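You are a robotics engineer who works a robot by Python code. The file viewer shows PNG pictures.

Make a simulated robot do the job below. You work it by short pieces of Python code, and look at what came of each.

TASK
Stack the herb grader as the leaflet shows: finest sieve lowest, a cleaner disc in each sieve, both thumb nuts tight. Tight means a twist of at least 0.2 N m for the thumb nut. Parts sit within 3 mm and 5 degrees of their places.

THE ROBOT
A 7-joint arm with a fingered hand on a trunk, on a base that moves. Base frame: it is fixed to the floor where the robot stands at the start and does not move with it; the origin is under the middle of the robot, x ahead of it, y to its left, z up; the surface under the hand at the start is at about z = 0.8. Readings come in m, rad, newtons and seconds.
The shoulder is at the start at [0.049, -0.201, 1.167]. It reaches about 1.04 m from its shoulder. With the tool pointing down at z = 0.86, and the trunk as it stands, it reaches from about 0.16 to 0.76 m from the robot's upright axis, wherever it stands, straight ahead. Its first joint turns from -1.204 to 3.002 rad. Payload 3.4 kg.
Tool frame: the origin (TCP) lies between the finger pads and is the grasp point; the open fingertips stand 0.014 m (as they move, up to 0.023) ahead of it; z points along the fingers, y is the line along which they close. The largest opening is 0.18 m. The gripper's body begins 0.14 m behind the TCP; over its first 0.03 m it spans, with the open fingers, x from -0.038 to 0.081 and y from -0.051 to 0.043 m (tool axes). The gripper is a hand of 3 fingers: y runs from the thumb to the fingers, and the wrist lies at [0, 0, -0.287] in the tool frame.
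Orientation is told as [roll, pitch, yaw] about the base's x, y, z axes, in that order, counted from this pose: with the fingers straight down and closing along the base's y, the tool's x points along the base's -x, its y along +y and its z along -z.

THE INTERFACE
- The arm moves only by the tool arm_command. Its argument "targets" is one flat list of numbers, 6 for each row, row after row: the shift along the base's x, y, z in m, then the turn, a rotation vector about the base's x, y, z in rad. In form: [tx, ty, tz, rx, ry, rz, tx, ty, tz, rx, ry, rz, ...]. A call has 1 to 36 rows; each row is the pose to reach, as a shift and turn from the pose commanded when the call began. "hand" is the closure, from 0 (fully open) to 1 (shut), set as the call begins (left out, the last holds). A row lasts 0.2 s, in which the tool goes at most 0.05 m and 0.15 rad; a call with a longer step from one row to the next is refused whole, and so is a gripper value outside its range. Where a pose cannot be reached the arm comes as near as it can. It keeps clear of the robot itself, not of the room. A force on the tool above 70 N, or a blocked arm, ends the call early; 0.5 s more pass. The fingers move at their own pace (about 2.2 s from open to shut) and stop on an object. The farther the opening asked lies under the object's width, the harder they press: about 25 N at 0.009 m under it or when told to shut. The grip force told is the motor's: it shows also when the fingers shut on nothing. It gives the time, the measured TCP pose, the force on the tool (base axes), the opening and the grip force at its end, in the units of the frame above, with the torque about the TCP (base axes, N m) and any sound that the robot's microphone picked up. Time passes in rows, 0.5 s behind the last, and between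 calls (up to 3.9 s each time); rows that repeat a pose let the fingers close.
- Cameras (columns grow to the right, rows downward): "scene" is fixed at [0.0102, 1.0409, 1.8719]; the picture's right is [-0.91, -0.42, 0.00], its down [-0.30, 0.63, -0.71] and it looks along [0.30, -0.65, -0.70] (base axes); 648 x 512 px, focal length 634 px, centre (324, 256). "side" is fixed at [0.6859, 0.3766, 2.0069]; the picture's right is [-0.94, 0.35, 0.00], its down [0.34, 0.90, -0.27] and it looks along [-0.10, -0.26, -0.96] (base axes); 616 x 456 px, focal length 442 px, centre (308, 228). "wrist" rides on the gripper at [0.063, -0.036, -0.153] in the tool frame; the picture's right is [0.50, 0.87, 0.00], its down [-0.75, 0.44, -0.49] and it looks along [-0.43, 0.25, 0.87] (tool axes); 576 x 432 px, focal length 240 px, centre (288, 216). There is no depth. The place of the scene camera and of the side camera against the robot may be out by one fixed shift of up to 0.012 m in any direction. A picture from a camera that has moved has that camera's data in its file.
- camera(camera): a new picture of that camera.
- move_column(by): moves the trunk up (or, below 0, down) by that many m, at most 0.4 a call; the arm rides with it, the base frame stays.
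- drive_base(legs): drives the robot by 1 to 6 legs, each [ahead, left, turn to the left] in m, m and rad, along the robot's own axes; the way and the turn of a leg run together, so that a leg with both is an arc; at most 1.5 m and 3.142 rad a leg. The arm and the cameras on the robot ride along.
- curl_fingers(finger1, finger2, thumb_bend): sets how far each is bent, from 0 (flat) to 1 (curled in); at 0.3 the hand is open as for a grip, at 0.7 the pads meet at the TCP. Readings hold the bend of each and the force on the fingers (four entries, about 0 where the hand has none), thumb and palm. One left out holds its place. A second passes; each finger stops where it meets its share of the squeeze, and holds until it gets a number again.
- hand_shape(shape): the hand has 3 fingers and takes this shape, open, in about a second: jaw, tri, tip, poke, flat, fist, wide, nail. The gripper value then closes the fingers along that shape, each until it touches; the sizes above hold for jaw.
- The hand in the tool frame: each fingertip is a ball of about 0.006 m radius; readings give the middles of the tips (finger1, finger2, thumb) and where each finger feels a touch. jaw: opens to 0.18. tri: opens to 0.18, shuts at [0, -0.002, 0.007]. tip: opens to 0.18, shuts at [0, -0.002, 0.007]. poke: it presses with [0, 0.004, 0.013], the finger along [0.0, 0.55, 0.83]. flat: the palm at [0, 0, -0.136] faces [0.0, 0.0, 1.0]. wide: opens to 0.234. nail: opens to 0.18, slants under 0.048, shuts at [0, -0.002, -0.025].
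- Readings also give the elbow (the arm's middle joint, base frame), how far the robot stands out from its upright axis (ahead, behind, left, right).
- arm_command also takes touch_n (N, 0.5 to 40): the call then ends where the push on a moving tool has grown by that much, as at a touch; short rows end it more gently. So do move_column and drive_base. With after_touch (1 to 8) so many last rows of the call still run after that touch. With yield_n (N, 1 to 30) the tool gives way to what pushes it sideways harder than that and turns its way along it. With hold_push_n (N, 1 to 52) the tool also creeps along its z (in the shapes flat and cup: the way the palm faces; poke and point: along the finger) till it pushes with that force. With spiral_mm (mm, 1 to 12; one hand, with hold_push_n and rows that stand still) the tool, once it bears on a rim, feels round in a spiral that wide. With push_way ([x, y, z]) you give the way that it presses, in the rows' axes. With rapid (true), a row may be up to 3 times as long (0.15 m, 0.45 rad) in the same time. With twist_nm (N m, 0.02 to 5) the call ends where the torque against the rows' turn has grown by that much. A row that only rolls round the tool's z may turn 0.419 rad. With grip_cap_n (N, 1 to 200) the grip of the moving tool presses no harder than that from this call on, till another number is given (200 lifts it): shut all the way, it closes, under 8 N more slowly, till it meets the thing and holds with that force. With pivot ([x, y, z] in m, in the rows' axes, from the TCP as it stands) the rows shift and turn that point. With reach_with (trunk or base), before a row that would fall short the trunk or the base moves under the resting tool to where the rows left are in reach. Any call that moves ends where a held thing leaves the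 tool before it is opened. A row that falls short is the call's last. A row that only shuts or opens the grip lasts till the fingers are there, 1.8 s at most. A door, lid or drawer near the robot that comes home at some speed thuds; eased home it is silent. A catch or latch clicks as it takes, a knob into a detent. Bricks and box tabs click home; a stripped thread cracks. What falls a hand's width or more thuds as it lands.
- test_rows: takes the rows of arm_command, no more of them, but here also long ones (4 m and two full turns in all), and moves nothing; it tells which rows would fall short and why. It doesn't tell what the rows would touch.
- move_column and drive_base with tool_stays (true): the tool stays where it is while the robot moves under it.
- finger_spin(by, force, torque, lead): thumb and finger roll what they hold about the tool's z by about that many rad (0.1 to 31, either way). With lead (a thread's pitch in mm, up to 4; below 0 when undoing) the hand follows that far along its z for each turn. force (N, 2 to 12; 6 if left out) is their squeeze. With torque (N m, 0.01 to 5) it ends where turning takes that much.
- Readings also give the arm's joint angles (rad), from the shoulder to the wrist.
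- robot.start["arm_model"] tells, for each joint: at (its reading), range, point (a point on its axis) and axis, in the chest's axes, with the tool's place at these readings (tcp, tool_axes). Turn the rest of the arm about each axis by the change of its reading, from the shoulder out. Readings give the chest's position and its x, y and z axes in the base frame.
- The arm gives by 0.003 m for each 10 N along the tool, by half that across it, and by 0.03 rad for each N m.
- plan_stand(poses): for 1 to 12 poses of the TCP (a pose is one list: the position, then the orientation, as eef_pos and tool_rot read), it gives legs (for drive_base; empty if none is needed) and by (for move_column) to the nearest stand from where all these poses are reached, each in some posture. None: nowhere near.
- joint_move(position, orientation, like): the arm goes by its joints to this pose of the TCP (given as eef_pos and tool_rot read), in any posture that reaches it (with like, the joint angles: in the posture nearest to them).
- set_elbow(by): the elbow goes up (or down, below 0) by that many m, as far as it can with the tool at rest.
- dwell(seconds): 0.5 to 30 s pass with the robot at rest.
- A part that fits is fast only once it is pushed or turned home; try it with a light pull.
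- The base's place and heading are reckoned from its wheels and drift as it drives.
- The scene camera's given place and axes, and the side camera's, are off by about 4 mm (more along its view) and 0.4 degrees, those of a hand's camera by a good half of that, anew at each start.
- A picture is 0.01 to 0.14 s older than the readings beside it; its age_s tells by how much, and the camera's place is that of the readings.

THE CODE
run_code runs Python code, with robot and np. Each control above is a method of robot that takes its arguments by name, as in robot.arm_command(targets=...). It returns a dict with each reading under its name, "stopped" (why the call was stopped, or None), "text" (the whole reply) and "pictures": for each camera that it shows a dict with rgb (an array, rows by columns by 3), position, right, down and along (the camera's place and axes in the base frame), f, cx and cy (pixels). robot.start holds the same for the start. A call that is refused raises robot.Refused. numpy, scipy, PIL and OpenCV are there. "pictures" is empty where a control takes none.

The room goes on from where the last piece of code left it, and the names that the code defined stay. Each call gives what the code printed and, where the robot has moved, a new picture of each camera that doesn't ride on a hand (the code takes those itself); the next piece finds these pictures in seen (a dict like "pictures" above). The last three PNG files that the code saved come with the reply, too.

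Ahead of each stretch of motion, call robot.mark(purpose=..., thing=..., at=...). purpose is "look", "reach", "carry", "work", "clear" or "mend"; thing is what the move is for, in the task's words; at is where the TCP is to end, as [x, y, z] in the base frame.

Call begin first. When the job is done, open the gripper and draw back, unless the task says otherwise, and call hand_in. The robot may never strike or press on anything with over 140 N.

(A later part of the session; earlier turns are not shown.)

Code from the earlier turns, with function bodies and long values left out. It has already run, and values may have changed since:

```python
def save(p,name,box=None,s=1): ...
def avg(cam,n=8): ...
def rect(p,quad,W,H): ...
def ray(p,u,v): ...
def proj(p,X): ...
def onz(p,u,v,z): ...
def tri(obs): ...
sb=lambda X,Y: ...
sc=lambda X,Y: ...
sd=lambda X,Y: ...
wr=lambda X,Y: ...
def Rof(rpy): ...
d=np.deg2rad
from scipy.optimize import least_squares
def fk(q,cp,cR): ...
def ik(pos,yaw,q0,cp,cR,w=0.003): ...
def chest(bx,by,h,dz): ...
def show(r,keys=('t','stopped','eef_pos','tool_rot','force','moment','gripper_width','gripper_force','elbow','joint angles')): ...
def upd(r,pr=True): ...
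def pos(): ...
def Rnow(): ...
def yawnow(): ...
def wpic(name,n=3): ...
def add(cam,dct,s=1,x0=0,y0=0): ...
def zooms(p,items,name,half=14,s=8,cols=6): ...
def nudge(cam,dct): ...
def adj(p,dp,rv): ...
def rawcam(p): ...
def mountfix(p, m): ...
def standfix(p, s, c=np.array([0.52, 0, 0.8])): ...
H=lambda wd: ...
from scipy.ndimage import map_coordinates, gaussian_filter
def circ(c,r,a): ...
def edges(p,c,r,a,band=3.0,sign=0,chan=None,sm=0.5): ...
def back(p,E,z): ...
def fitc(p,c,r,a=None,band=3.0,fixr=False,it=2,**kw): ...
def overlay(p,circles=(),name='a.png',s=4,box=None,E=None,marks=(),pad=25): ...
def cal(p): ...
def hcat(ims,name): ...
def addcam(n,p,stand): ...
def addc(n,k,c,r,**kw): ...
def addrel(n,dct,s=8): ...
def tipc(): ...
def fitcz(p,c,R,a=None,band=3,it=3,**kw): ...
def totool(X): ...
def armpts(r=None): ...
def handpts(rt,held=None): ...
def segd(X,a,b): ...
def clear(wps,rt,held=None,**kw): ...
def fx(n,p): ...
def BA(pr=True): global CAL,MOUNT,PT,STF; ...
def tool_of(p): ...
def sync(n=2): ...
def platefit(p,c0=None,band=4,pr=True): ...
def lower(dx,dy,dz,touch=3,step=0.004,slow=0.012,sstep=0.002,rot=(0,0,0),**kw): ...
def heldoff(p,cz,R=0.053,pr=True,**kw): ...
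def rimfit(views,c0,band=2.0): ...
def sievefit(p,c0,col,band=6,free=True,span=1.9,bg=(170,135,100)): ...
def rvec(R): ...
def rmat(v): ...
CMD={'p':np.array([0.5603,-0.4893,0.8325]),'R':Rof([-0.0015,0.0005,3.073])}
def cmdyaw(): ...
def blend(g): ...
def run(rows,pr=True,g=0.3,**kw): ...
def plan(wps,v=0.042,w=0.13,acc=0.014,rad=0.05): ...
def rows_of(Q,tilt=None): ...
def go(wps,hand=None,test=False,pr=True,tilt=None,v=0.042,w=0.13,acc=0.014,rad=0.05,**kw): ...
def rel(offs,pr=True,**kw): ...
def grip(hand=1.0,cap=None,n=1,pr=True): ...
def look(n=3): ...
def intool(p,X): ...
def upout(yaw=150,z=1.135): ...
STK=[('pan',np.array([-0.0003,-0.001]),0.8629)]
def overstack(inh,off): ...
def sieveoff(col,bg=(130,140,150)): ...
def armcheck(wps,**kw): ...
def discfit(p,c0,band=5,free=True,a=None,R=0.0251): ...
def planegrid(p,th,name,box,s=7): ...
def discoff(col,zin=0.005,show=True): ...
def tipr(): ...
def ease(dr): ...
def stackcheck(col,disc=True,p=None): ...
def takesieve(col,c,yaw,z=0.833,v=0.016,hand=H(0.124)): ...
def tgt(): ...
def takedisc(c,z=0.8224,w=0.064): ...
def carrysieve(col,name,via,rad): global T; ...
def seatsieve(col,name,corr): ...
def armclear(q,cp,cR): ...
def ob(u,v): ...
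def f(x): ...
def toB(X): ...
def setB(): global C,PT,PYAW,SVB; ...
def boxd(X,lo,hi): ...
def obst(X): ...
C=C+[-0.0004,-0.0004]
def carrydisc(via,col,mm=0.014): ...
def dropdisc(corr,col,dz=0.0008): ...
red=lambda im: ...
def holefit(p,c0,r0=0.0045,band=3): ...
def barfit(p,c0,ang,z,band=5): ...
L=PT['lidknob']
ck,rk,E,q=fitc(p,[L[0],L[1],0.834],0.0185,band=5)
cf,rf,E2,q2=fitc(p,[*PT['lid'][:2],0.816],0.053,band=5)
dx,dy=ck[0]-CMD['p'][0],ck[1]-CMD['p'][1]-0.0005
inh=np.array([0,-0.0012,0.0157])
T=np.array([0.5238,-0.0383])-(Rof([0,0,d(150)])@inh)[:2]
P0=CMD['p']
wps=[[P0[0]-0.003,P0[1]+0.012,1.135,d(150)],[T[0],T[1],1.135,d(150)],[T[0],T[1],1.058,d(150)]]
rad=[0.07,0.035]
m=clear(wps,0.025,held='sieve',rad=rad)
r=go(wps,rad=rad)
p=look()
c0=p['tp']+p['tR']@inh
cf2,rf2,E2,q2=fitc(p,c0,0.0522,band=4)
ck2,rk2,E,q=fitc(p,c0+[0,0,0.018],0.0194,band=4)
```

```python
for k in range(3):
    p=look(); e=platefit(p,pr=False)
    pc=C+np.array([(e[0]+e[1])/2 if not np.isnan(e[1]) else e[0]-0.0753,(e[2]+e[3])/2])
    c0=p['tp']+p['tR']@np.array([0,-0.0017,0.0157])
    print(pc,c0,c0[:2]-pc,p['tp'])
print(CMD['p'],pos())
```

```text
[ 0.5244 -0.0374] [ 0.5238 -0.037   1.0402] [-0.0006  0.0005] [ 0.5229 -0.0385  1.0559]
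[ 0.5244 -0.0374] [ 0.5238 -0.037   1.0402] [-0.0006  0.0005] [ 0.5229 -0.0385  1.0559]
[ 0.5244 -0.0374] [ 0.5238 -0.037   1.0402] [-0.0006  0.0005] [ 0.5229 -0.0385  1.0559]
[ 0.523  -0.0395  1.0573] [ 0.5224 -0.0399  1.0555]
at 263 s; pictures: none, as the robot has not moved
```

```python
r=lower(-0.0008,-0.0005,CMD['p'][2]-1.0365,touch=3,step=0.004,slow=0.010,sstep=0.002)
print(r['fingertips'],r['finger forces'])
p=look(); e=platefit(p,pr=False)
pc=C+np.array([(e[0]+e[1])/2 if not np.isnan(e[1]) else e[0]-0.0753,(e[2]+e[3])/2])
c0=p['tp']+p['tR']@np.array([0,-0.0017,0.0157])
cf2,E2,q2=fitcz(p,c0,0.05216,band=4); print('flange',cf2,q2,intool(p,cf2),'off',cf2[:2]-pc)
ck2,E,q=fitcz(p,c0+[0,0,0.018],0.01942,band=4); print('knob',ck2,q,intool(p,ck2))
overlay(p,[(ck2,0.01942),(cf2,0.05216)],'a.png',s=4,pad=30)
```

```text
t 265.2 stop stopped in row 8: the force on the tool changed by as much a pos [ 0.5211 -0.0401  1.0399] rot [-0.002, 0.0, 2.623] err [-1.1 -0.1  0. ] [ 1. -1.  4.] F [1.8, -0.8, 0.1]  M [0.0, 0.0, -0.03] w 0.0379 gf 10.0 elbow [0.2705, -0.2842, 1.3871] q [0.937, 1.466, -1.117, 1.957, -1.707, 1.429, -0.326]
[[0.0194, 0.0102, 0.0076], [-0.0197, 0.0102, 0.0065], [0.0004, -0.0247, 0.0061]] [8.3, 8.7, 0.1, 0.1, 10.4, 0.0]
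flange [ 0.5234 -0.0379  1.0257] 0.8166666666666667 [ 0.0001 -0.0022  0.0153] off [-0.002   0.0003]
knob [ 0.5237 -0.0381  1.044 ] 0.8583333333333333 [ 0.0005 -0.0023 -0.003 ]
at 265 s; pictures: scene, side, a.png
```

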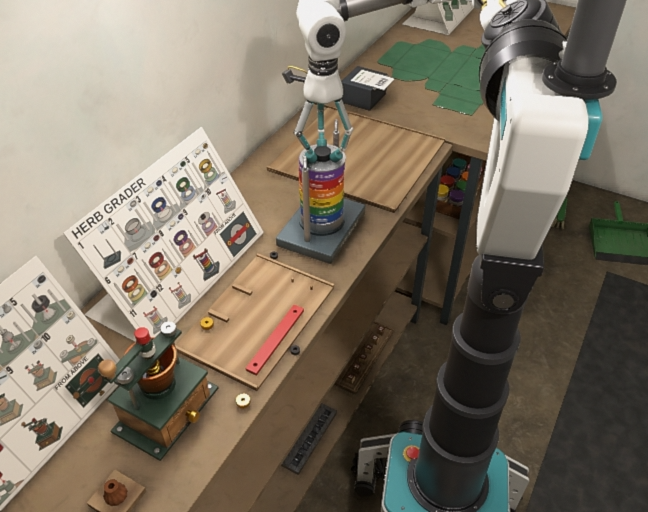

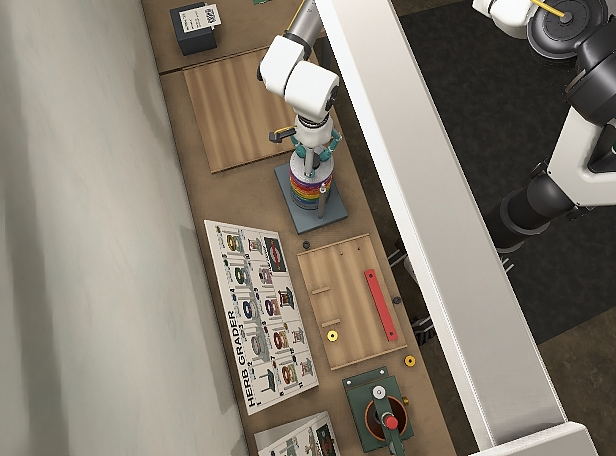

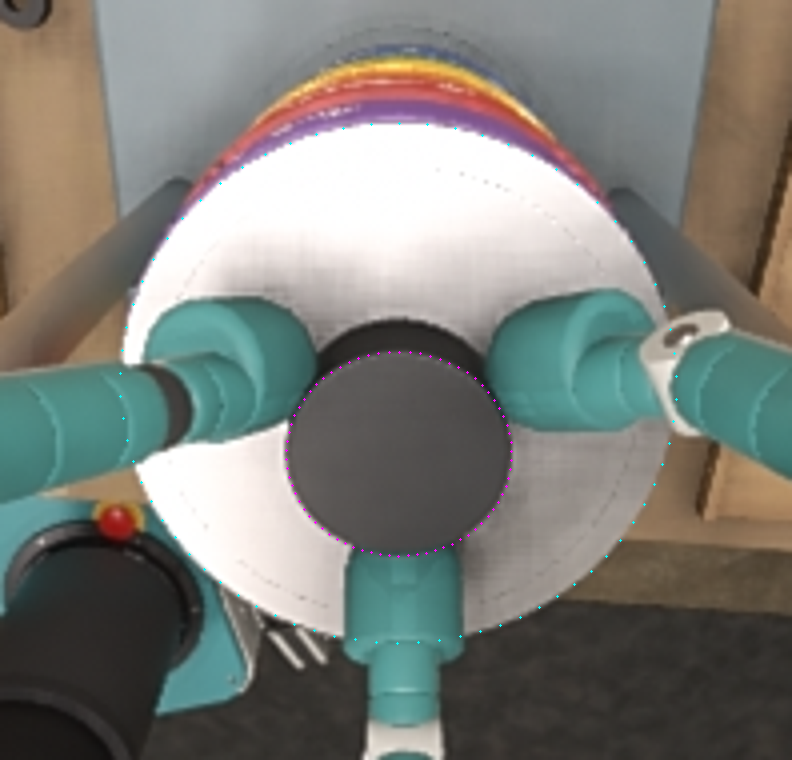

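```python
r=rel([[0.0008,0,-0.0005],[0.0008,0,-0.0005]])
robot.mark(purpose='clear',thing='lid',at=[*CMD['p'][:2],1.12])
r=grip(H(0.056),pr=True)
p=look(); e=platefit(p,pr=False)
pc=C+np.array([(e[0]+e[1])/2 if not np.isnan(e[1]) else e[0]-0.0753,(e[2]+e[3])/2])
cf2,E2,q2=fitcz(p,cf2,0.05216,band=4); print('flange',cf2,q2,intool(p,cf2),'off',cf2[:2]-pc,pc)
ck2,E,q=fitcz(p,ck2,0.01942,band=4); print('knob',ck2,q,intool(p,ck2))
overlay(p,[(ck2,0.01942),(cf2,0.05216)],'a.png',s=4,pad=30)
pS=fx('S',avg('scene',6)); pD=fx('D',avg('side',6))
save(pS,'b.png',box=(280,120,370,260),s=7)
```

```text
t 265.9 stop None pos [ 0.5227 -0.0388  1.0395] rot [-0.002, 0.0, 2.623] err [-0.   1.2  0.1] [ 1. -1.  3.] F [-1.4, -0.2, 2.1]  M [-0.01, -0.01, -0.02] w 0.0379 gf 9.8 elbow [0.272, -0.2877, 1.3875] q [0.939, 1.461, -1.115, 1.953, -1.707, 1.433, -0.326]
t 267.2 stop None pos [ 0.5224 -0.0395  1.0398] rot [-0.002, 0.0, 2.623] err [-0.3  0.2  0.4] [ 1. -0.  2.] F [0.7, -0.7, 0.8] [-0.02, -0.23, 1.08] M [-0.03, 0.01, -0.01] w 0.0568 gf 0.1 elbow [0.2731, -0.2876, 1.3858] q [0.937, 1.461, -1.117, 1.951, -1.709, 1.431, -0.326]
tips [[0.0288, 0.0162, 0.0072], [-0.0295, 0.0175, 0.0065], [0.0009, -0.034, 0.007]] [0.0, 0.6, 0.0, 0.0, 0.0, 0.0] centre [-0.0007 -0.0002  0.0069  0.0338]
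flange [ 0.5246 -0.0359  1.0252] 0.7666666666666667 [-0.0002 -0.0019  0.0141] off [-0.001   0.0015] [ 0.5257 -0.0374]
knob [ 0.5249 -0.036   1.0431] 0.875 [ 0.0001 -0.0019 -0.0038]
at 267 s; pictures: scene, side, a.png, b.png
```

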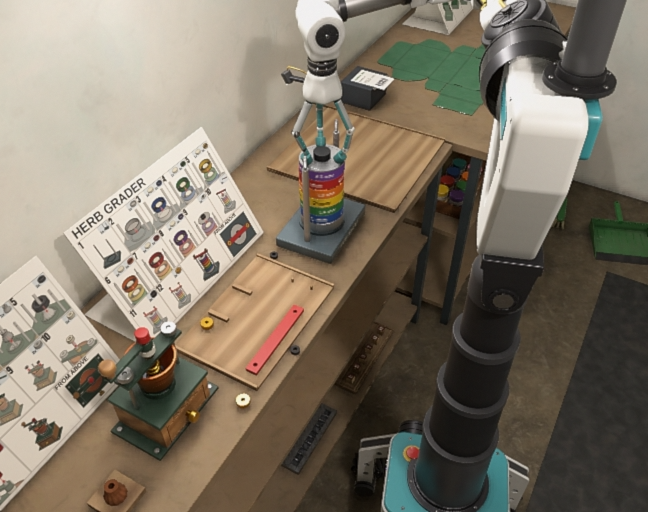

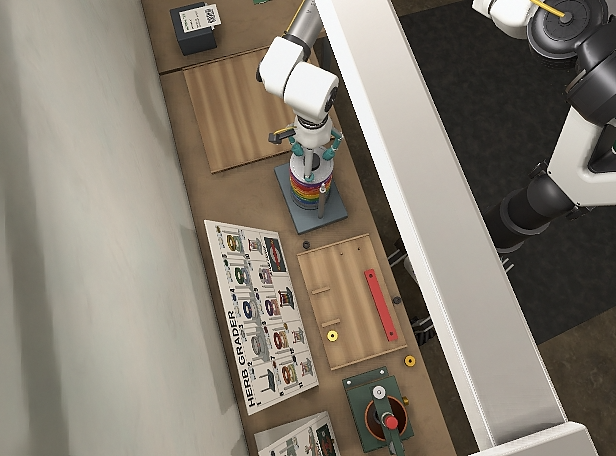

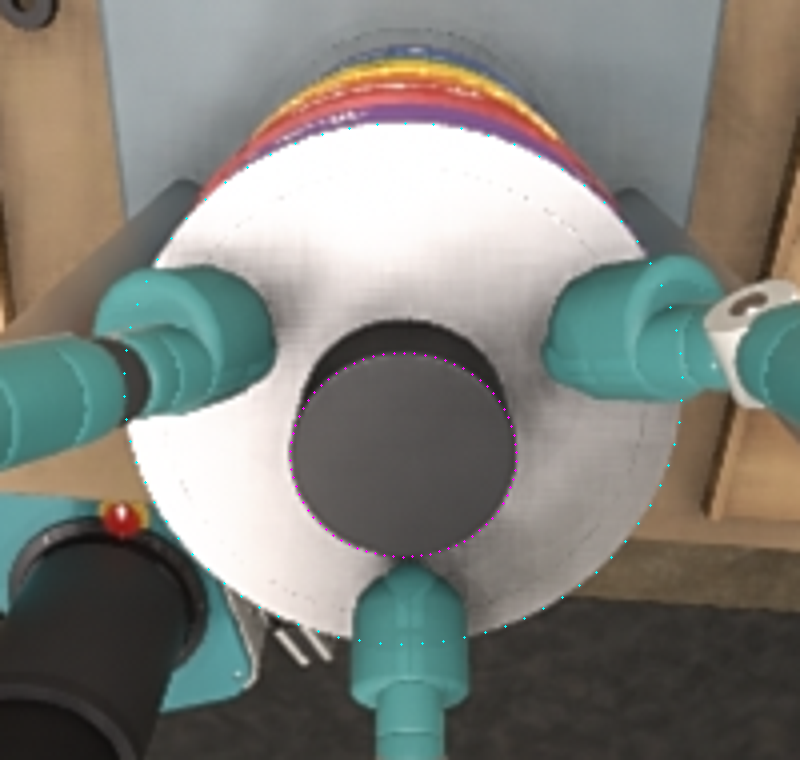

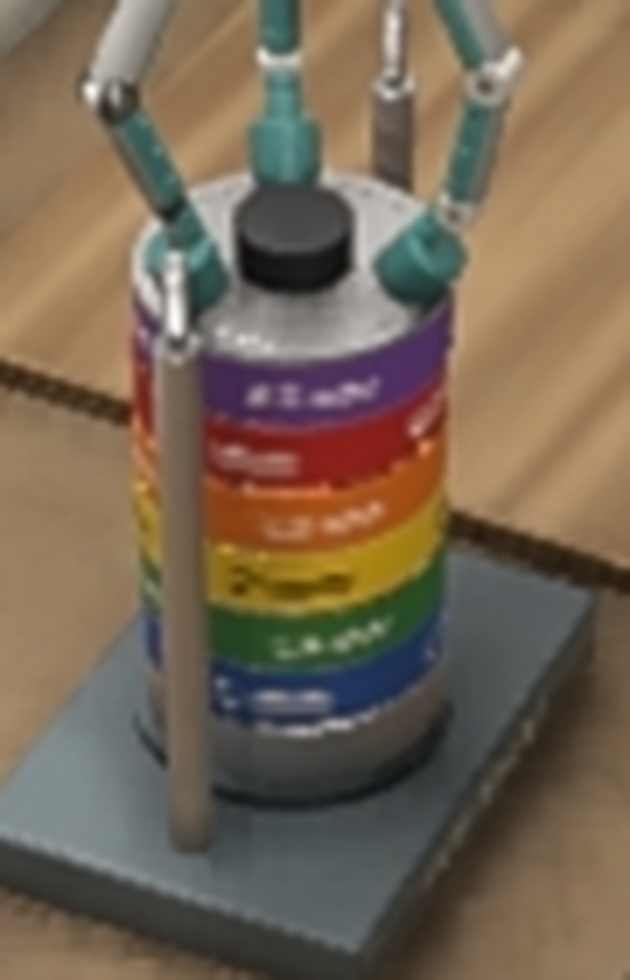

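```python
STK.append(('lid',cf2[:2]-pc,1.0252)); KN=ck2.copy()
ya=d(86.6); Bc=np.array([0.4636,0.324]); T=Bc+0.007*np.array([np.cos(ya+np.pi/2),np.sin(ya+np.pi/2)])
wps=upout(150,1.13)+[[0.47,0.20,1.13,d(105)],[T[0],T[1],0.98,ya],[T[0],T[1],0.856,ya]]
rad=[0.035,0.08,0.06]
m=clear(wps,0.034,rad=rad); armcheck(wps,rad=rad); ok=go(wps,test=True,rad=rad)
print(np.round(plan(wps,rad=rad),3))
```

```text
19 rows {'rod1top': (0.028, [0.52, -0.04, 1.05]), 'rod2top': (0.028, [0.52, -0.04, 1.04])}
arm (0.031, 'rod2top', array([0.46, 0.32, 0.86]), array([ 0.42, -0.03,  1.19])) last q [ 0.85  0.49 -1.33  1.65 -2.2   1.5   1.41] elbow [ 0.4172 -0.0287  1.1871] 0.0
19 every row is in reach
[[ 0.523 -0.04   1.049  2.621]
 [ 0.523 -0.04   1.072  2.62 ]
 [ 0.522 -0.038  1.108  2.614]
 [ 0.516 -0.009  1.13   2.518]
 [ 0.508  0.029  1.13   2.393]
 [ 0.499  0.067  1.13   2.269]
 [ 0.491  0.105  1.13   2.144]
 [ 0.483  0.143  1.129  2.019]
 [ 0.475  0.182  1.12   1.899]
 [ 0.469  0.217  1.101  1.795]
 [ 0.465  0.246  1.074  1.713]
 [ 0.462  0.272  1.043  1.647]
 [ 0.46   0.297  1.012  1.582]
 [ 0.458  0.315  0.976  1.535]
 [ 0.457  0.324  0.937  1.513]
 [ 0.457  0.324  0.901  1.511]
 [ 0.457  0.324  0.876  1.511]
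 [ 0.457  0.324  0.861  1.511]
 [ 0.457  0.324  0.856  1.511]]
at 267 s; pictures: scene, side
```

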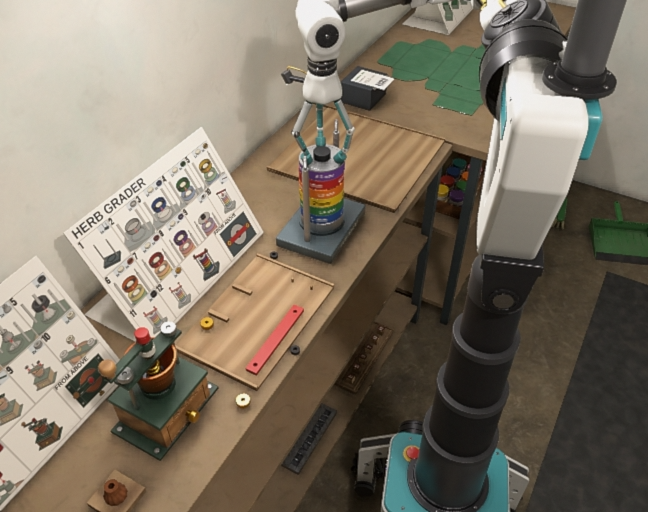

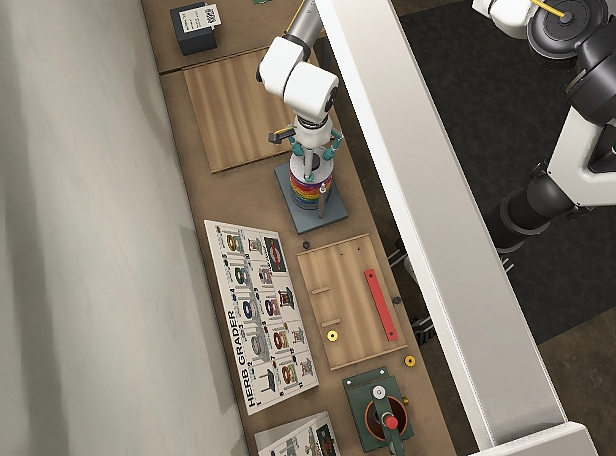

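```python
wps[-1][2]=0.875
robot.mark(purpose='reach',thing='red bar',at=[float(T[0]),float(T[1]),0.822])
r=go(wps,rad=rad)
p=look(); hb=barfit(p,Bc,ya,0.8176)
armcheck([[T[0],T[1],0.822,ya]])
save(p,'a.png',s=2); pw_bar=p
```

```text
t 271.3 stop None pos [0.4574 0.3246 0.8762] rot [0.002, 0.007, 1.516] err [0.8 0.2 1.2] [-7.  2.  5.] F [0.5, -1.2, 0.9]  M [-0.03, 0.02, 0.01] w 0.0574 gf 0.1 elbow [0.4309, -0.022, 1.2049] q [0.906, 0.508, -1.374, 1.712, -2.166, 1.517, 1.461]
  hole [0.4586 0.2435 0.8176] 0.0048 1.0
  hole [0.4682 0.4017 0.8176] 0.0046 1.0
bar [0.4631 0.3232 0.8156] angle 86.53425213749327 tool [ 0.0003 -0.0064  0.0594] [ 0.0803 -0.0061  0.0598] [-0.0797 -0.0067  0.059 ]
arm (0.022, 'rod2top', array([0.46, 0.32, 0.82]), array([ 0.42, -0.02,  1.19])) last q [ 0.85  0.49 -1.4   1.58 -2.21  1.41  1.4 ] elbow [ 0.4154 -0.0228  1.1859] 0.0
at 271 s; pictures: scene, side, a.png
```

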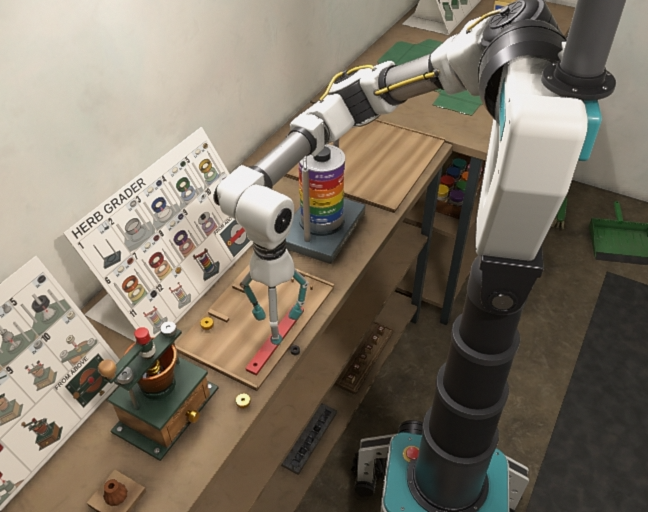

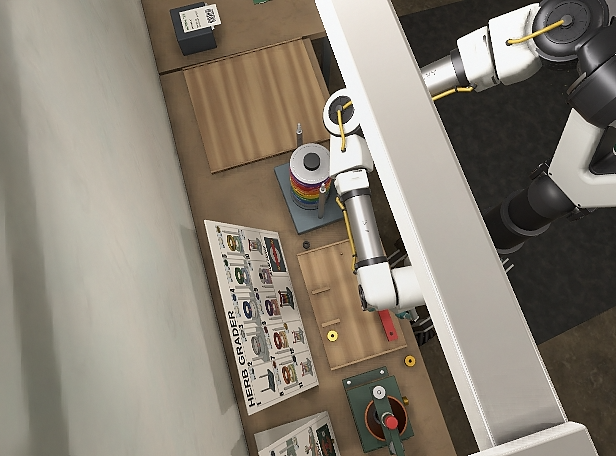

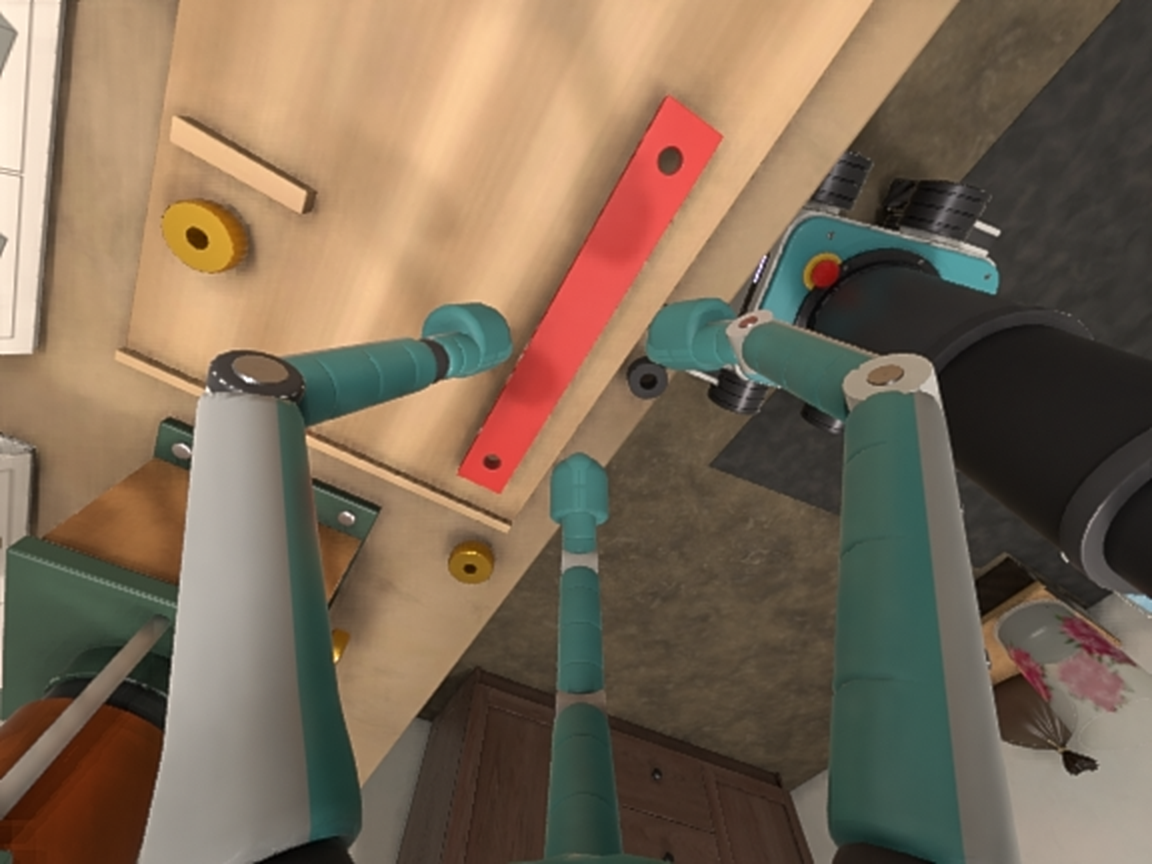

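```python
for k,r0 in(('n1',0.015),('n2',0.015),('w2',0.010)):
    c,r_,E,q=fitc(p,PT[k],r0,band=4); c2,r2,E2,q2=fitc(p,c,0.004,band=2.5,sign=(-1 if k[0]=='n' else 1)); print(k,c,round(r_,4),round(q,2),c2,round(r2,4),round(q2,2))
rot=rvec(Rof([0,0,d(86.55)])@Rnow().T); print(rot)
r=lower(-0.0008,-0.0008,CMD['p'][2]-0.8195,touch=2.5,step=0.005,slow=0.008,sstep=0.002,rot=0.5*rot); print(r['finger forces'],r.get('touch'),r['fingertips'])
```

```text
n1 [0.6139 0.3523 0.8221] 0.0133 0.93 [0.614  0.3521 0.8221] 0.0042 1.0
n2 [0.451  0.4811 0.8144] 0.0137 0.78 [0.4509 0.482  0.8144] 0.004 1.0
w2 [0.4155 0.3287 0.8076] 0.0099 0.79 [0.4179 0.3265 0.8076] 0.0038 0.32
[ 0.0069 -0.0024 -0.0054]
t 274.2 stop None pos [0.4561 0.3234 0.8225] rot [0.003, 0.002, 1.507] err [ 0.1 -0.3  3. ] [-3.  4. -3.] F [0.1, 0.2, 2.3]  M [0.04, 0.05, -0.01] w 0.0574 gf 0.1 elbow [0.4191, -0.0183, 1.1851] q [0.843, 0.487, -1.4, 1.614, -2.224, 1.424, 1.428]
[0.0, 1.6, 0.1, 0.1, 0.0, 0.1] [None, [-0.031, 0.0163, 0.0142], None] [[0.0288, 0.0162, 0.0072], [-0.0295, 0.0175, 0.0065], [0.0009, -0.034, 0.007]]
at 274 s; pictures: scene, side
```

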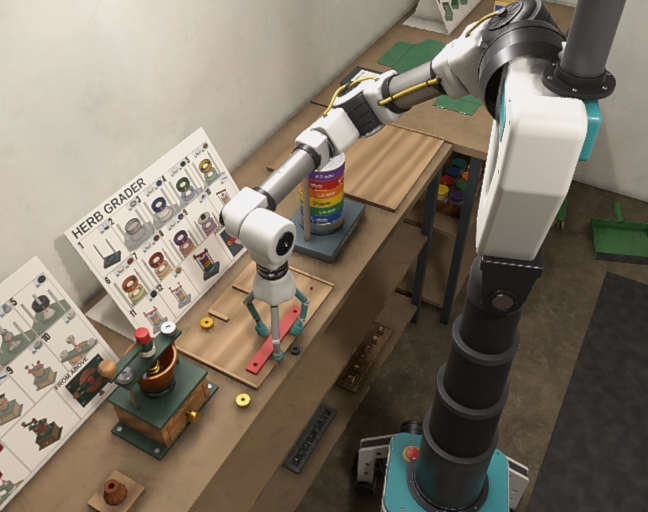

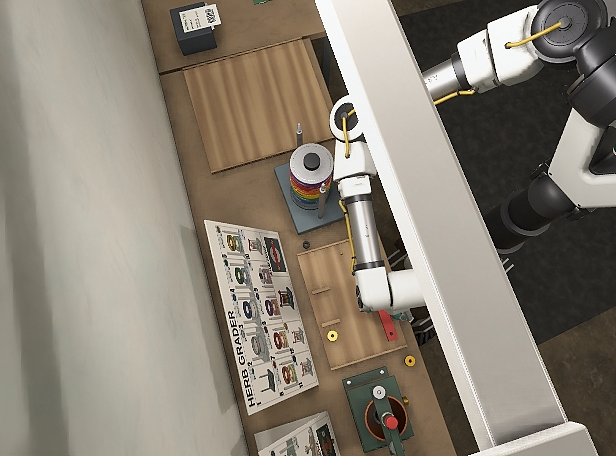

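```python
r=grip(1.0,10,n=4); print(r.get('touch'))
p=look(); hb=barfit(p,(hb[0]+hb[1])[:2]/2,d(86.5),0.8176,band=6)
save(p,'a.png',box=(130,0,450,330),s=3)
```

```text
t 276.4 stop None pos [0.4559 0.3237 0.8228] rot [0.003, 0.0, 1.507] err [-0.2  0.1  2.4] [-0.  2. -2.] F [-0.4, 2.2, 2.4] [-0.25, 0.71, 1.89] M [0.05, 0.03, 0.02] w 0.0375 gf 2.8 elbow [0.4191, -0.0183, 1.1851] q [0.843, 0.489, -1.398, 1.614, -2.222, 1.422, 1.426]
tips [[0.0214, 0.0123, 0.0067], [-0.0145, 0.0089, 0.0075], [0.0001, -0.0281, 0.0072]] [0.1, 3.7, 0.0, 0.0, 0.4, 0.0] centre [ 0.0049 -0.0048  0.0071  0.0238]
[None, [-0.0163, 0.0069, 0.0126], [-0.0003, -0.0224, 0.0067]]
  hole [0.4586 0.2424 0.8176] 0.0049 1.0
  hole [0.4688 0.4021 0.8176] 0.0045 1.0
bar [0.4637 0.3223 0.8176] angle 86.32025347736214 tool [ 0.0004 -0.0087  0.0062] [ 0.0804 -0.0087  0.0064] [-0.0796 -0.0087  0.006 ]
at 276 s; pictures: scene, side, a.png
```

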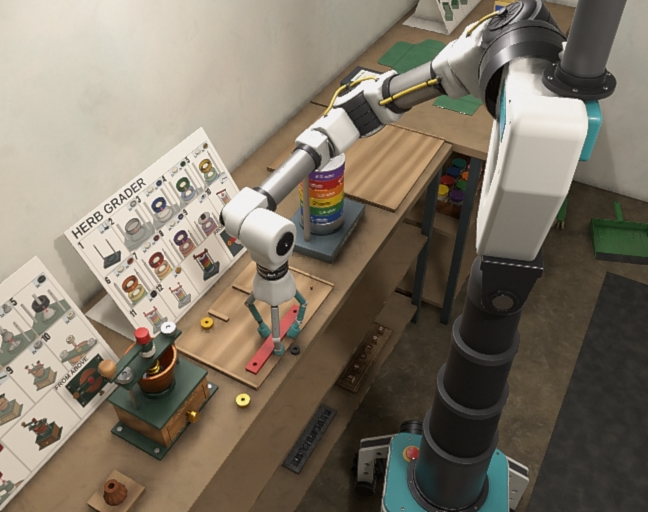

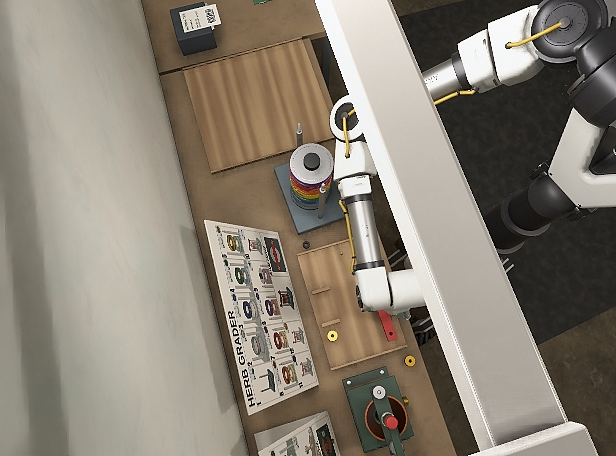

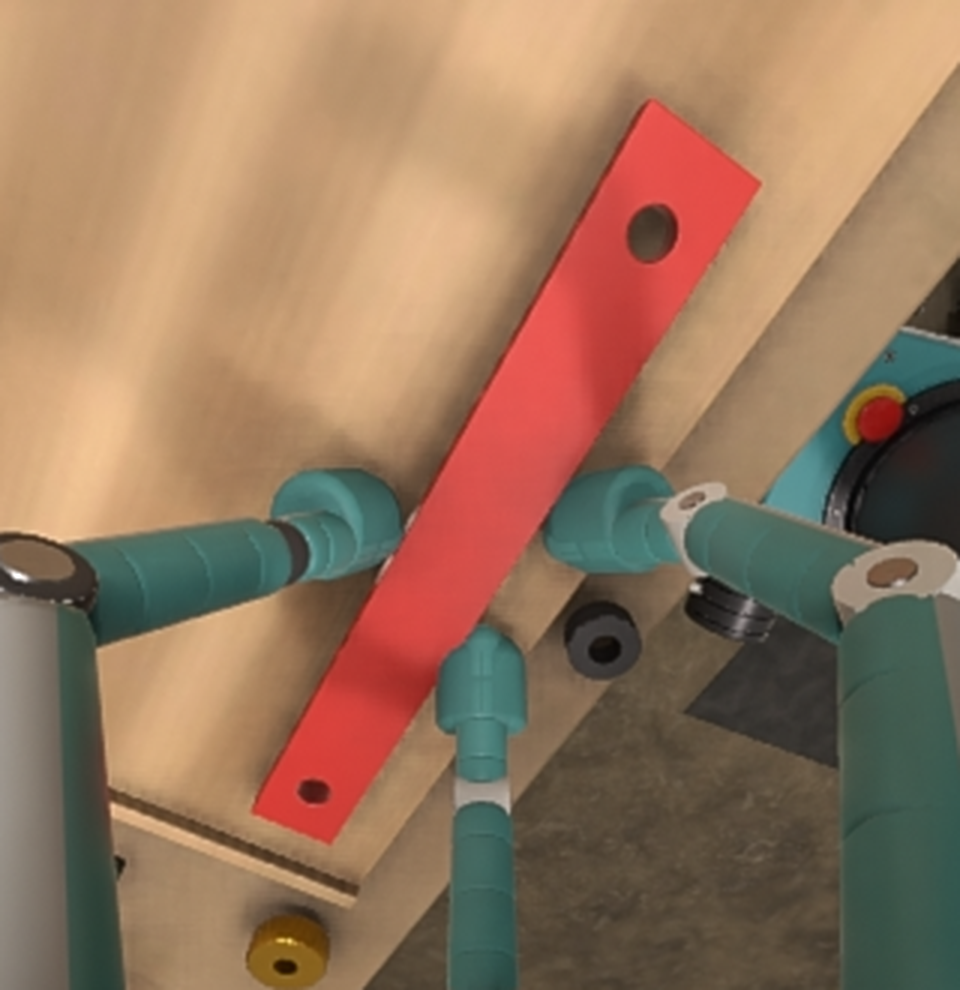

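```python
r=grip(1.0,10,n=3); print(r.get('touch'))
p=look(); hb=barfit(p,(hb[0]+hb[1])[:2]/2,d(86.5),0.8176,band=6)
save(p,'a.png',box=(130,0,450,330),s=3)
```

```text
t 277.3 stop None pos [0.4557 0.324  0.8203] rot [0.001, 0.002, 1.507] err [-0.3  0.4 -0.5] [-2.  0. -2.] F [0.5, -0.1, 0.1] [-0.19, 0.47, 0.65] M [0.03, -0.06, -0.01] w 0.0324 gf 9.4 elbow [0.4191, -0.0183, 1.1851] q [0.843, 0.487, -1.4, 1.614, -2.225, 1.422, 1.428]
tips [[0.0097, 0.0076, 0.0038], [-0.0056, 0.0082, 0.0058], [0.0, -0.0263, 0.0062]] [4.1, 6.2, 0.0, 0.0, 10.8, 0.0] centre [ 0.0014 -0.0084  0.0053  0.018 ]
[[0.0099, 0.0039, 0.004], [-0.006, 0.0038, 0.0042], [-0.0003, -0.0224, 0.0061]]
  hole [0.4589 0.2415 0.8176] 0.0049 1.0
  hole [0.4692 0.3999 0.8176] 0.0046 1.0
bar [0.4639 0.3212 0.8163] angle 86.29105913857795 tool [ 0.0012 -0.0089  0.0049] [ 0.0812 -0.0089  0.0052] [-0.0788 -0.0088  0.0046]
at 277 s; pictures: scene, side, a.png
```

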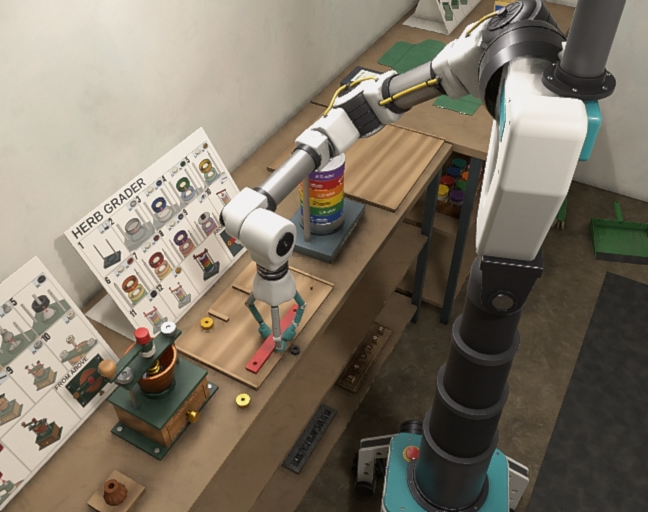

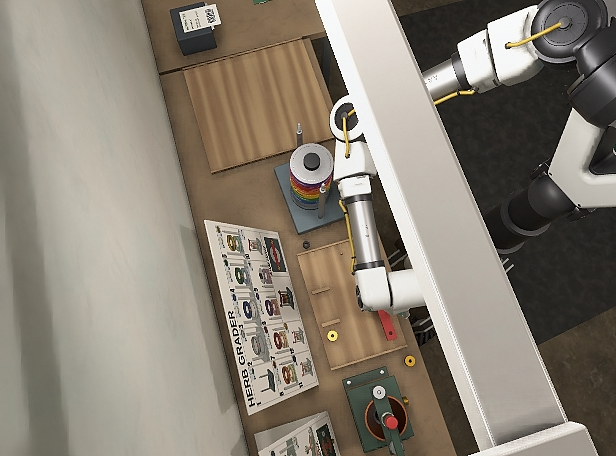

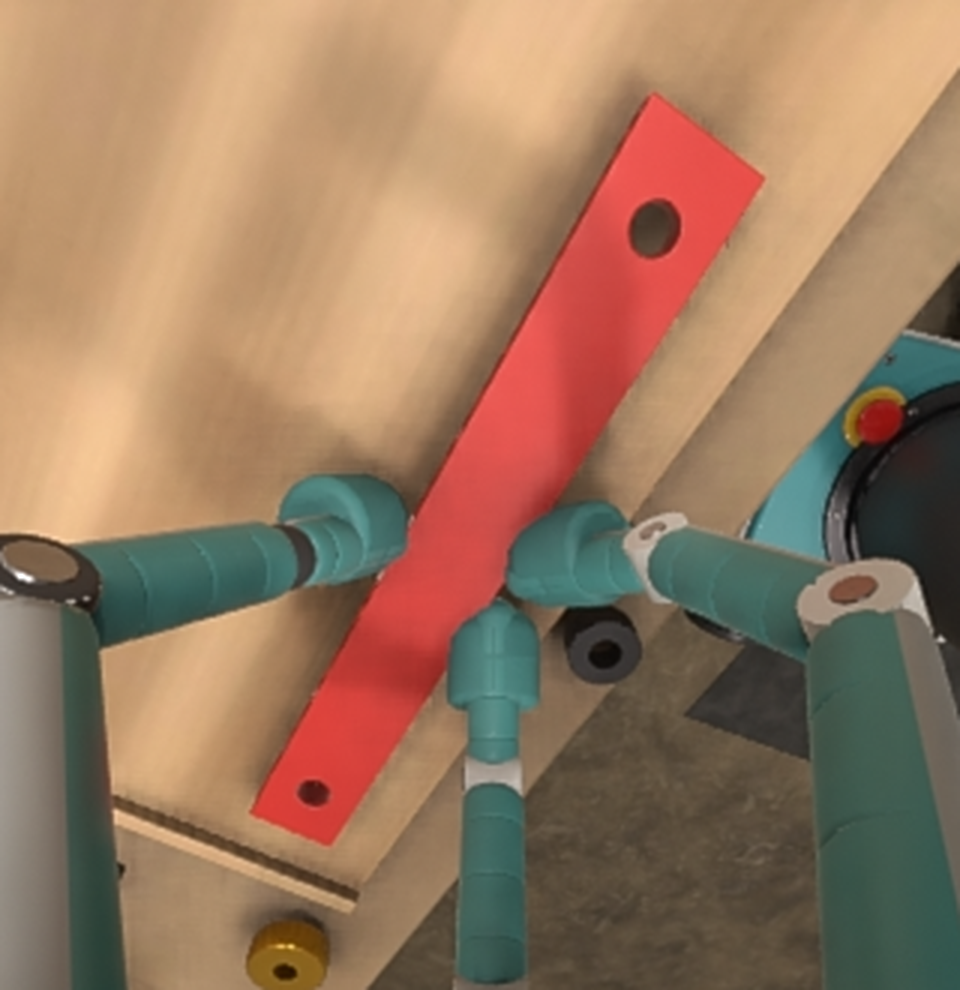

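```python
RD=(PT['rod2top']-PT['rod1top']); yb=np.arctan2(RD[1],RD[0]); print(np.rad2deg(yb))
robot.mark(purpose='carry',thing='red bar',at=[0.5165,-0.038,1.055])
r=rel([[0,0,0.003],[0,0,0.009],[0,0,0.018],[0,0,0.03]])
print(r['fingertips'],r['finger forces'],r.get('touch'))
def barin(p,t0=np.array([0.001,-0.0089,0.005])):
    c=p['tp']+p['tR']@t0; return barfit(p,c[:2],yawnow(),c[2],band=5)
p=look(); hb=barin(p)
save(p,'a.png',box=(130,0,450,330),s=3)
```

```text
89.16819852237624
t 278.6 stop None pos [0.4571 0.3228 0.8504] rot [0.001, 0.002, 1.507] err [ 1.1 -0.9 -0.3] [-2.  0. -2.] F [-0.9, -0.4, -1.5]  M [0.04, 0.02, 0.01] w 0.0307 gf 10.7 elbow [0.421, -0.0233, 1.1967] q [0.873, 0.504, -1.382, 1.67, -2.196, 1.475, 1.447]
[[0.0083, 0.0079, 0.0037], [-0.0038, 0.008, 0.0043], [-0.0007, -0.0261, 0.0075]] [4.2, 6.9, 0.0, 0.0, 11.1, 0.0] [[0.0079, 0.0029, 0.0052], [-0.0039, 0.0039, 0.0043], [0.0001, -0.022, 0.0056]]
  hole [0.4644 0.242  0.8455] 0.0051 0.97
  hole [0.4685 0.4028 0.8455] 0.0045 0.89
bar [0.4666 0.3221 0.8463] angle 88.54943906531311 tool [ 0.0013 -0.0093  0.0042] [ 0.0812 -0.0124  0.0043] [-0.0786 -0.0062  0.004 ]
at 279 s; pictures: scene, side, a.png
```

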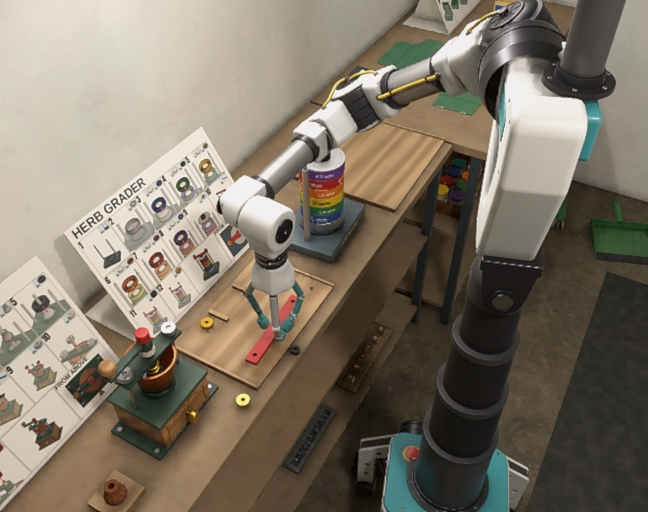

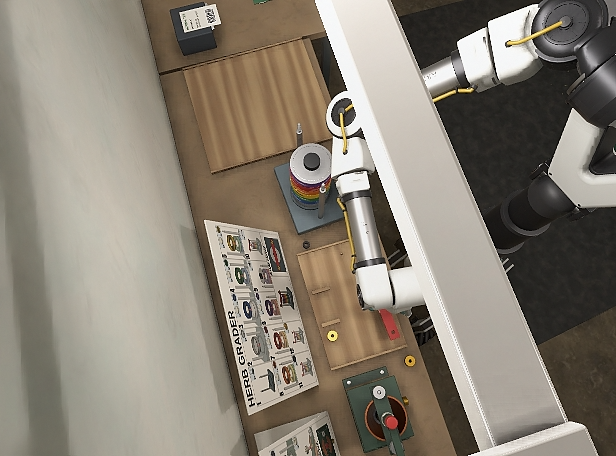

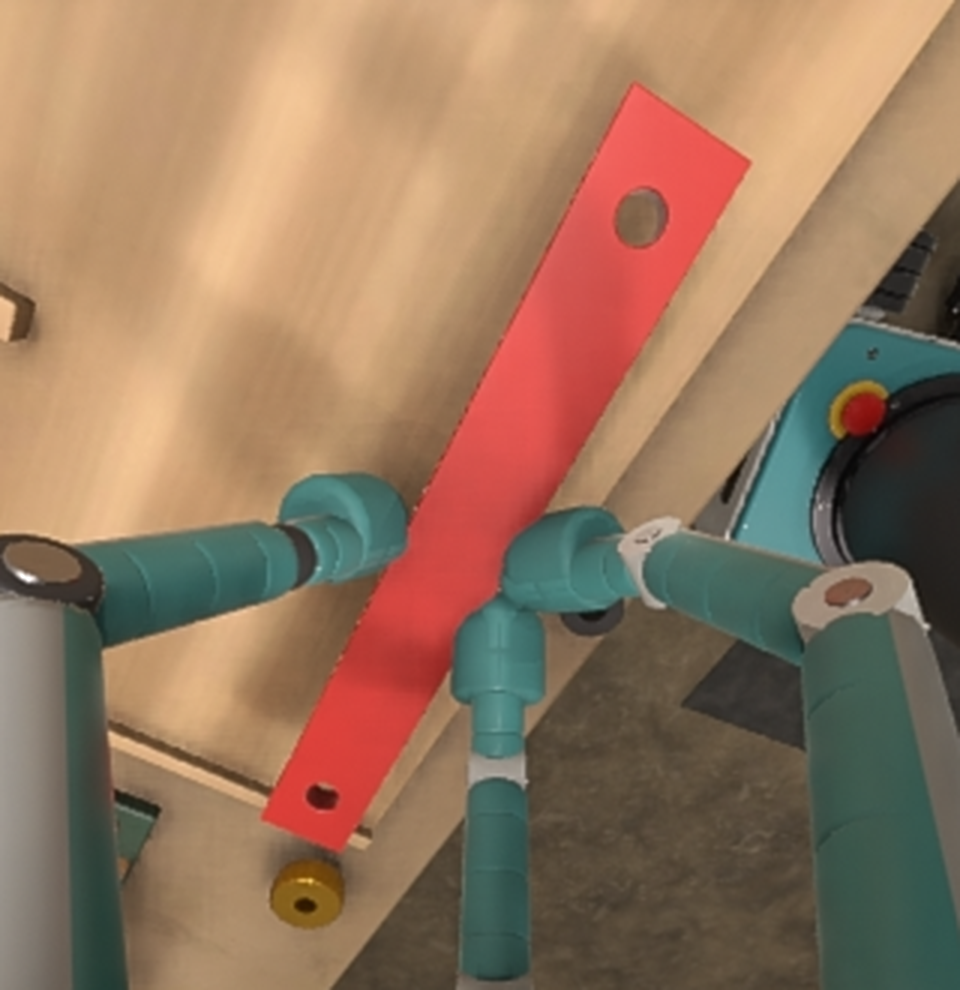

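```python
from scipy.spatial.transform import Rotation as Rot
def barpts(Lh=0.097,Wh=0.0125,rh=0.0047):
    P=[];N=[]
    for s_ in(-1,1):
        for x in np.r_[np.linspace(-0.093,-0.04,18),np.linspace(0.03,0.093,22)]: P.append([x,s_*Wh,0]); N.append([0,s_,0])
        for y in np.linspace(-0.010,0.010,12): P.append([s_*Lh,y,0]); N.append([s_,0,0])
        for a in np.linspace(0,2*np.pi,24,endpoint=False): P.append([s_*0.08+rh*np.cos(a),rh*np.sin(a),0]); N.append([-np.cos(a),-np.sin(a),0])
    return np.array(P),np.array(N,float)
def bar6(p,c,yaw,dims=(0.097,0.0125,0.0047),fitdims=False,pr=True,ov=None):
    im=p['rgb'].astype(float); ch=gaussian_filter(im[...,0]-0.5*im[...,1]-0.5*im[...,2],0.5)
    x=np.r_[c,0,0,yaw,dims]
    def W(x):
        P,N=barpts(*x[6:]); R=Rot.from_euler('z',x[5]).as_matrix()@Rot.from_rotvec([x[3],x[4],0]).as_matrix()
        return x[:3]+P@R.T,N@R.T,R
    for it,band in enumerate((5,2,1.5)):
        X,N,R=W(x); u=proj(p,X); t=proj(p,X+1e-4*np.cross(R[:,2],N))-u; n=np.c_[t[:,1],-t[:,0]]; n/=np.linalg.norm(n,axis=1)[:,None]; n*=np.sign(((proj(p,X+1e-4*N)-u)*n).sum(1))[:,None]
        s=np.arange(-band,band+.01,0.1); Q=u[:,None]+s[None,:,None]*n[:,None]
        smp=lambda Q:map_coordinates(ch,[Q[...,1]-.5,Q[...,0]-.5],order=3,mode='nearest')
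        g=smp(Q-0.5*n[:,None])-smp(Q+0.5*n[:,None]); i=g.argmax(1); ok=(i>0)&(i<len(s)-1)&(g.max(1)>10); E=Q[np.arange(len(u)),i]
        free=[0,1,6,7,8,5] if fitdims else [0,1,2,3,4,5]
        def f(y):
            z=x.copy(); z[free]=y; return np.r_[(((proj(p,W(z)[0])-E)*n).sum(1))[ok],z[3]/0.1]
        so=least_squares(f,x[free],loss='cauchy',f_scale=0.3 if it else 1,x_scale=1e-3); x[free]=so.x
    X,N,R=W(x); h=[x[:3]+s_*0.08*R[:,0] for s_ in(-1,1)]
    if pr: print('bar c',x[:3],'roll,pitch,yaw',np.round(np.rad2deg(x[3:6]),2),'dims',x[6:],'q',round(np.sum(np.abs(so.fun)<0.5)/len(X),2),'\n  holes',h,'tool',intool(p,h[0]),intool(p,h[1]))
    return x,h,R
x0,_,_=bar6(pw_bar,np.array([0.4631,0.3232,0.8156]),d(86.5),fitdims=True); DIM=tuple(x0[6:])
bar6(pw_bar,x0[:3],x0[5],DIM)
x,h,Rb=bar6(p,(hb[0]+hb[1])/2,d(88.5),DIM)
```

```text
bar c [0.4633 0.3231 0.8156] roll,pitch,yaw [ 0.    0.   86.51] dims [0.0969 0.0131 0.0045] q 1.01 
  holes [array([0.4585, 0.2433, 0.8156]), array([0.4682, 0.403 , 0.8156])] tool [ 0.0804 -0.0063  0.0598] [-0.0796 -0.007   0.059 ]
bar c [0.4634 0.3233 0.8159] roll,pitch,yaw [-0.41  0.36 86.56] dims [0.0969 0.0131 0.0045] q 1.01 
  holes [array([0.4586, 0.2434, 0.8164]), array([0.4682, 0.4031, 0.8154])] tool [ 0.0802 -0.0064  0.059 ] [-0.0798 -0.0069  0.0592]
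bar c [0.4665 0.3219 0.8454] roll,pitch,yaw [ 1.99 -0.66 88.46] dims [0.0969 0.0131 0.0045] q 0.93 
  holes [array([0.4644, 0.242 , 0.8444]), array([0.4687, 0.4019, 0.8463])] tool [ 0.0814 -0.0122  0.0062] [-0.0785 -0.0063  0.0041]
at 279 s; pictures: none, as the robot has not moved
```

```python
yh=d(87.1)
wps=[[0.462,0.30,1.12,yh],[0.492,0.05,1.12,yh],[0.495,-0.0375,1.105,yh]]
rad=[0.12,0.04]
m=clear(wps,0.02,held='bar',rad=rad); armcheck(wps,rad=rad); ok=go(wps,test=True,rad=rad,v=0.036,acc=0.010)
assert ok and m>0.012
r=go(wps,rad=rad,v=0.036,acc=0.010)
print(r['fingertips'],r['finger forces'],r.get('touch'))
p=look(4); c=p['tp']+p['tR']@np.array([0.0013,-0.0093,0.005]); x,h,Rb=bar6(p,c,yawnow()+d(2.1),DIM)
overlay(p,[(PT['rod1top'],0.0035),(PT['rod2top'],0.0035),(h[0],0.0045),(h[1],0.0045)],'a.png',s=4,pad=30)
```

```text
17 rows {'rod1top': (0.021, [0.5, -0.04, 1.1]), 'rod2top': (0.017, [0.49, -0.04, 1.11])}
arm (0.038, 'rod2top', array([0.46, 0.32, 0.86]), array([ 0.42, -0.03,  1.2 ])) last q [ 1.01  1.52 -1.06  2.02 -1.62  1.55  0.79] elbow [ 0.2551 -0.3015  1.4023] 0.0
20 every row is in reach
t 282.9 stop None pos [ 0.4962 -0.0377  1.1056] rot [0.005, -0.001, 1.515] err [ 1.2 -0.2  0.6] [ 1.  5. -5.] F [0.1, 0.2, -1.0]  M [0.0, 0.06, 0.01] w 0.0303 gf 10.3 elbow [0.2537, -0.2907, 1.4081] q [1.068, 1.532, -1.105, 2.059, -1.613, 1.55, 0.82]
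[[0.0084, 0.0062, 0.0034], [-0.0048, 0.0066, 0.005], [-0.0003, -0.0272, 0.0073]] [5.1, 7.5, 0.0, 0.0, 12.7, 0.1] [[0.0083, 0.0019, 0.0041], [-0.005, 0.0029, 0.0063], [-0.0001, -0.0243, 0.0071]]
bar c [ 0.5069 -0.0392  1.1004] roll,pitch,yaw [ 2.33 -1.03 88.44] dims [0.0969 0.0131 0.0045] q 0.93 
  holes [array([ 0.5047, -0.1191,  1.099 ]), array([0.5091, 0.0408, 1.1019])] tool [ 0.0809 -0.0129  0.0064] [-0.079  -0.0084  0.0036]
at 283 s; pictures: scene, side, a.png
```

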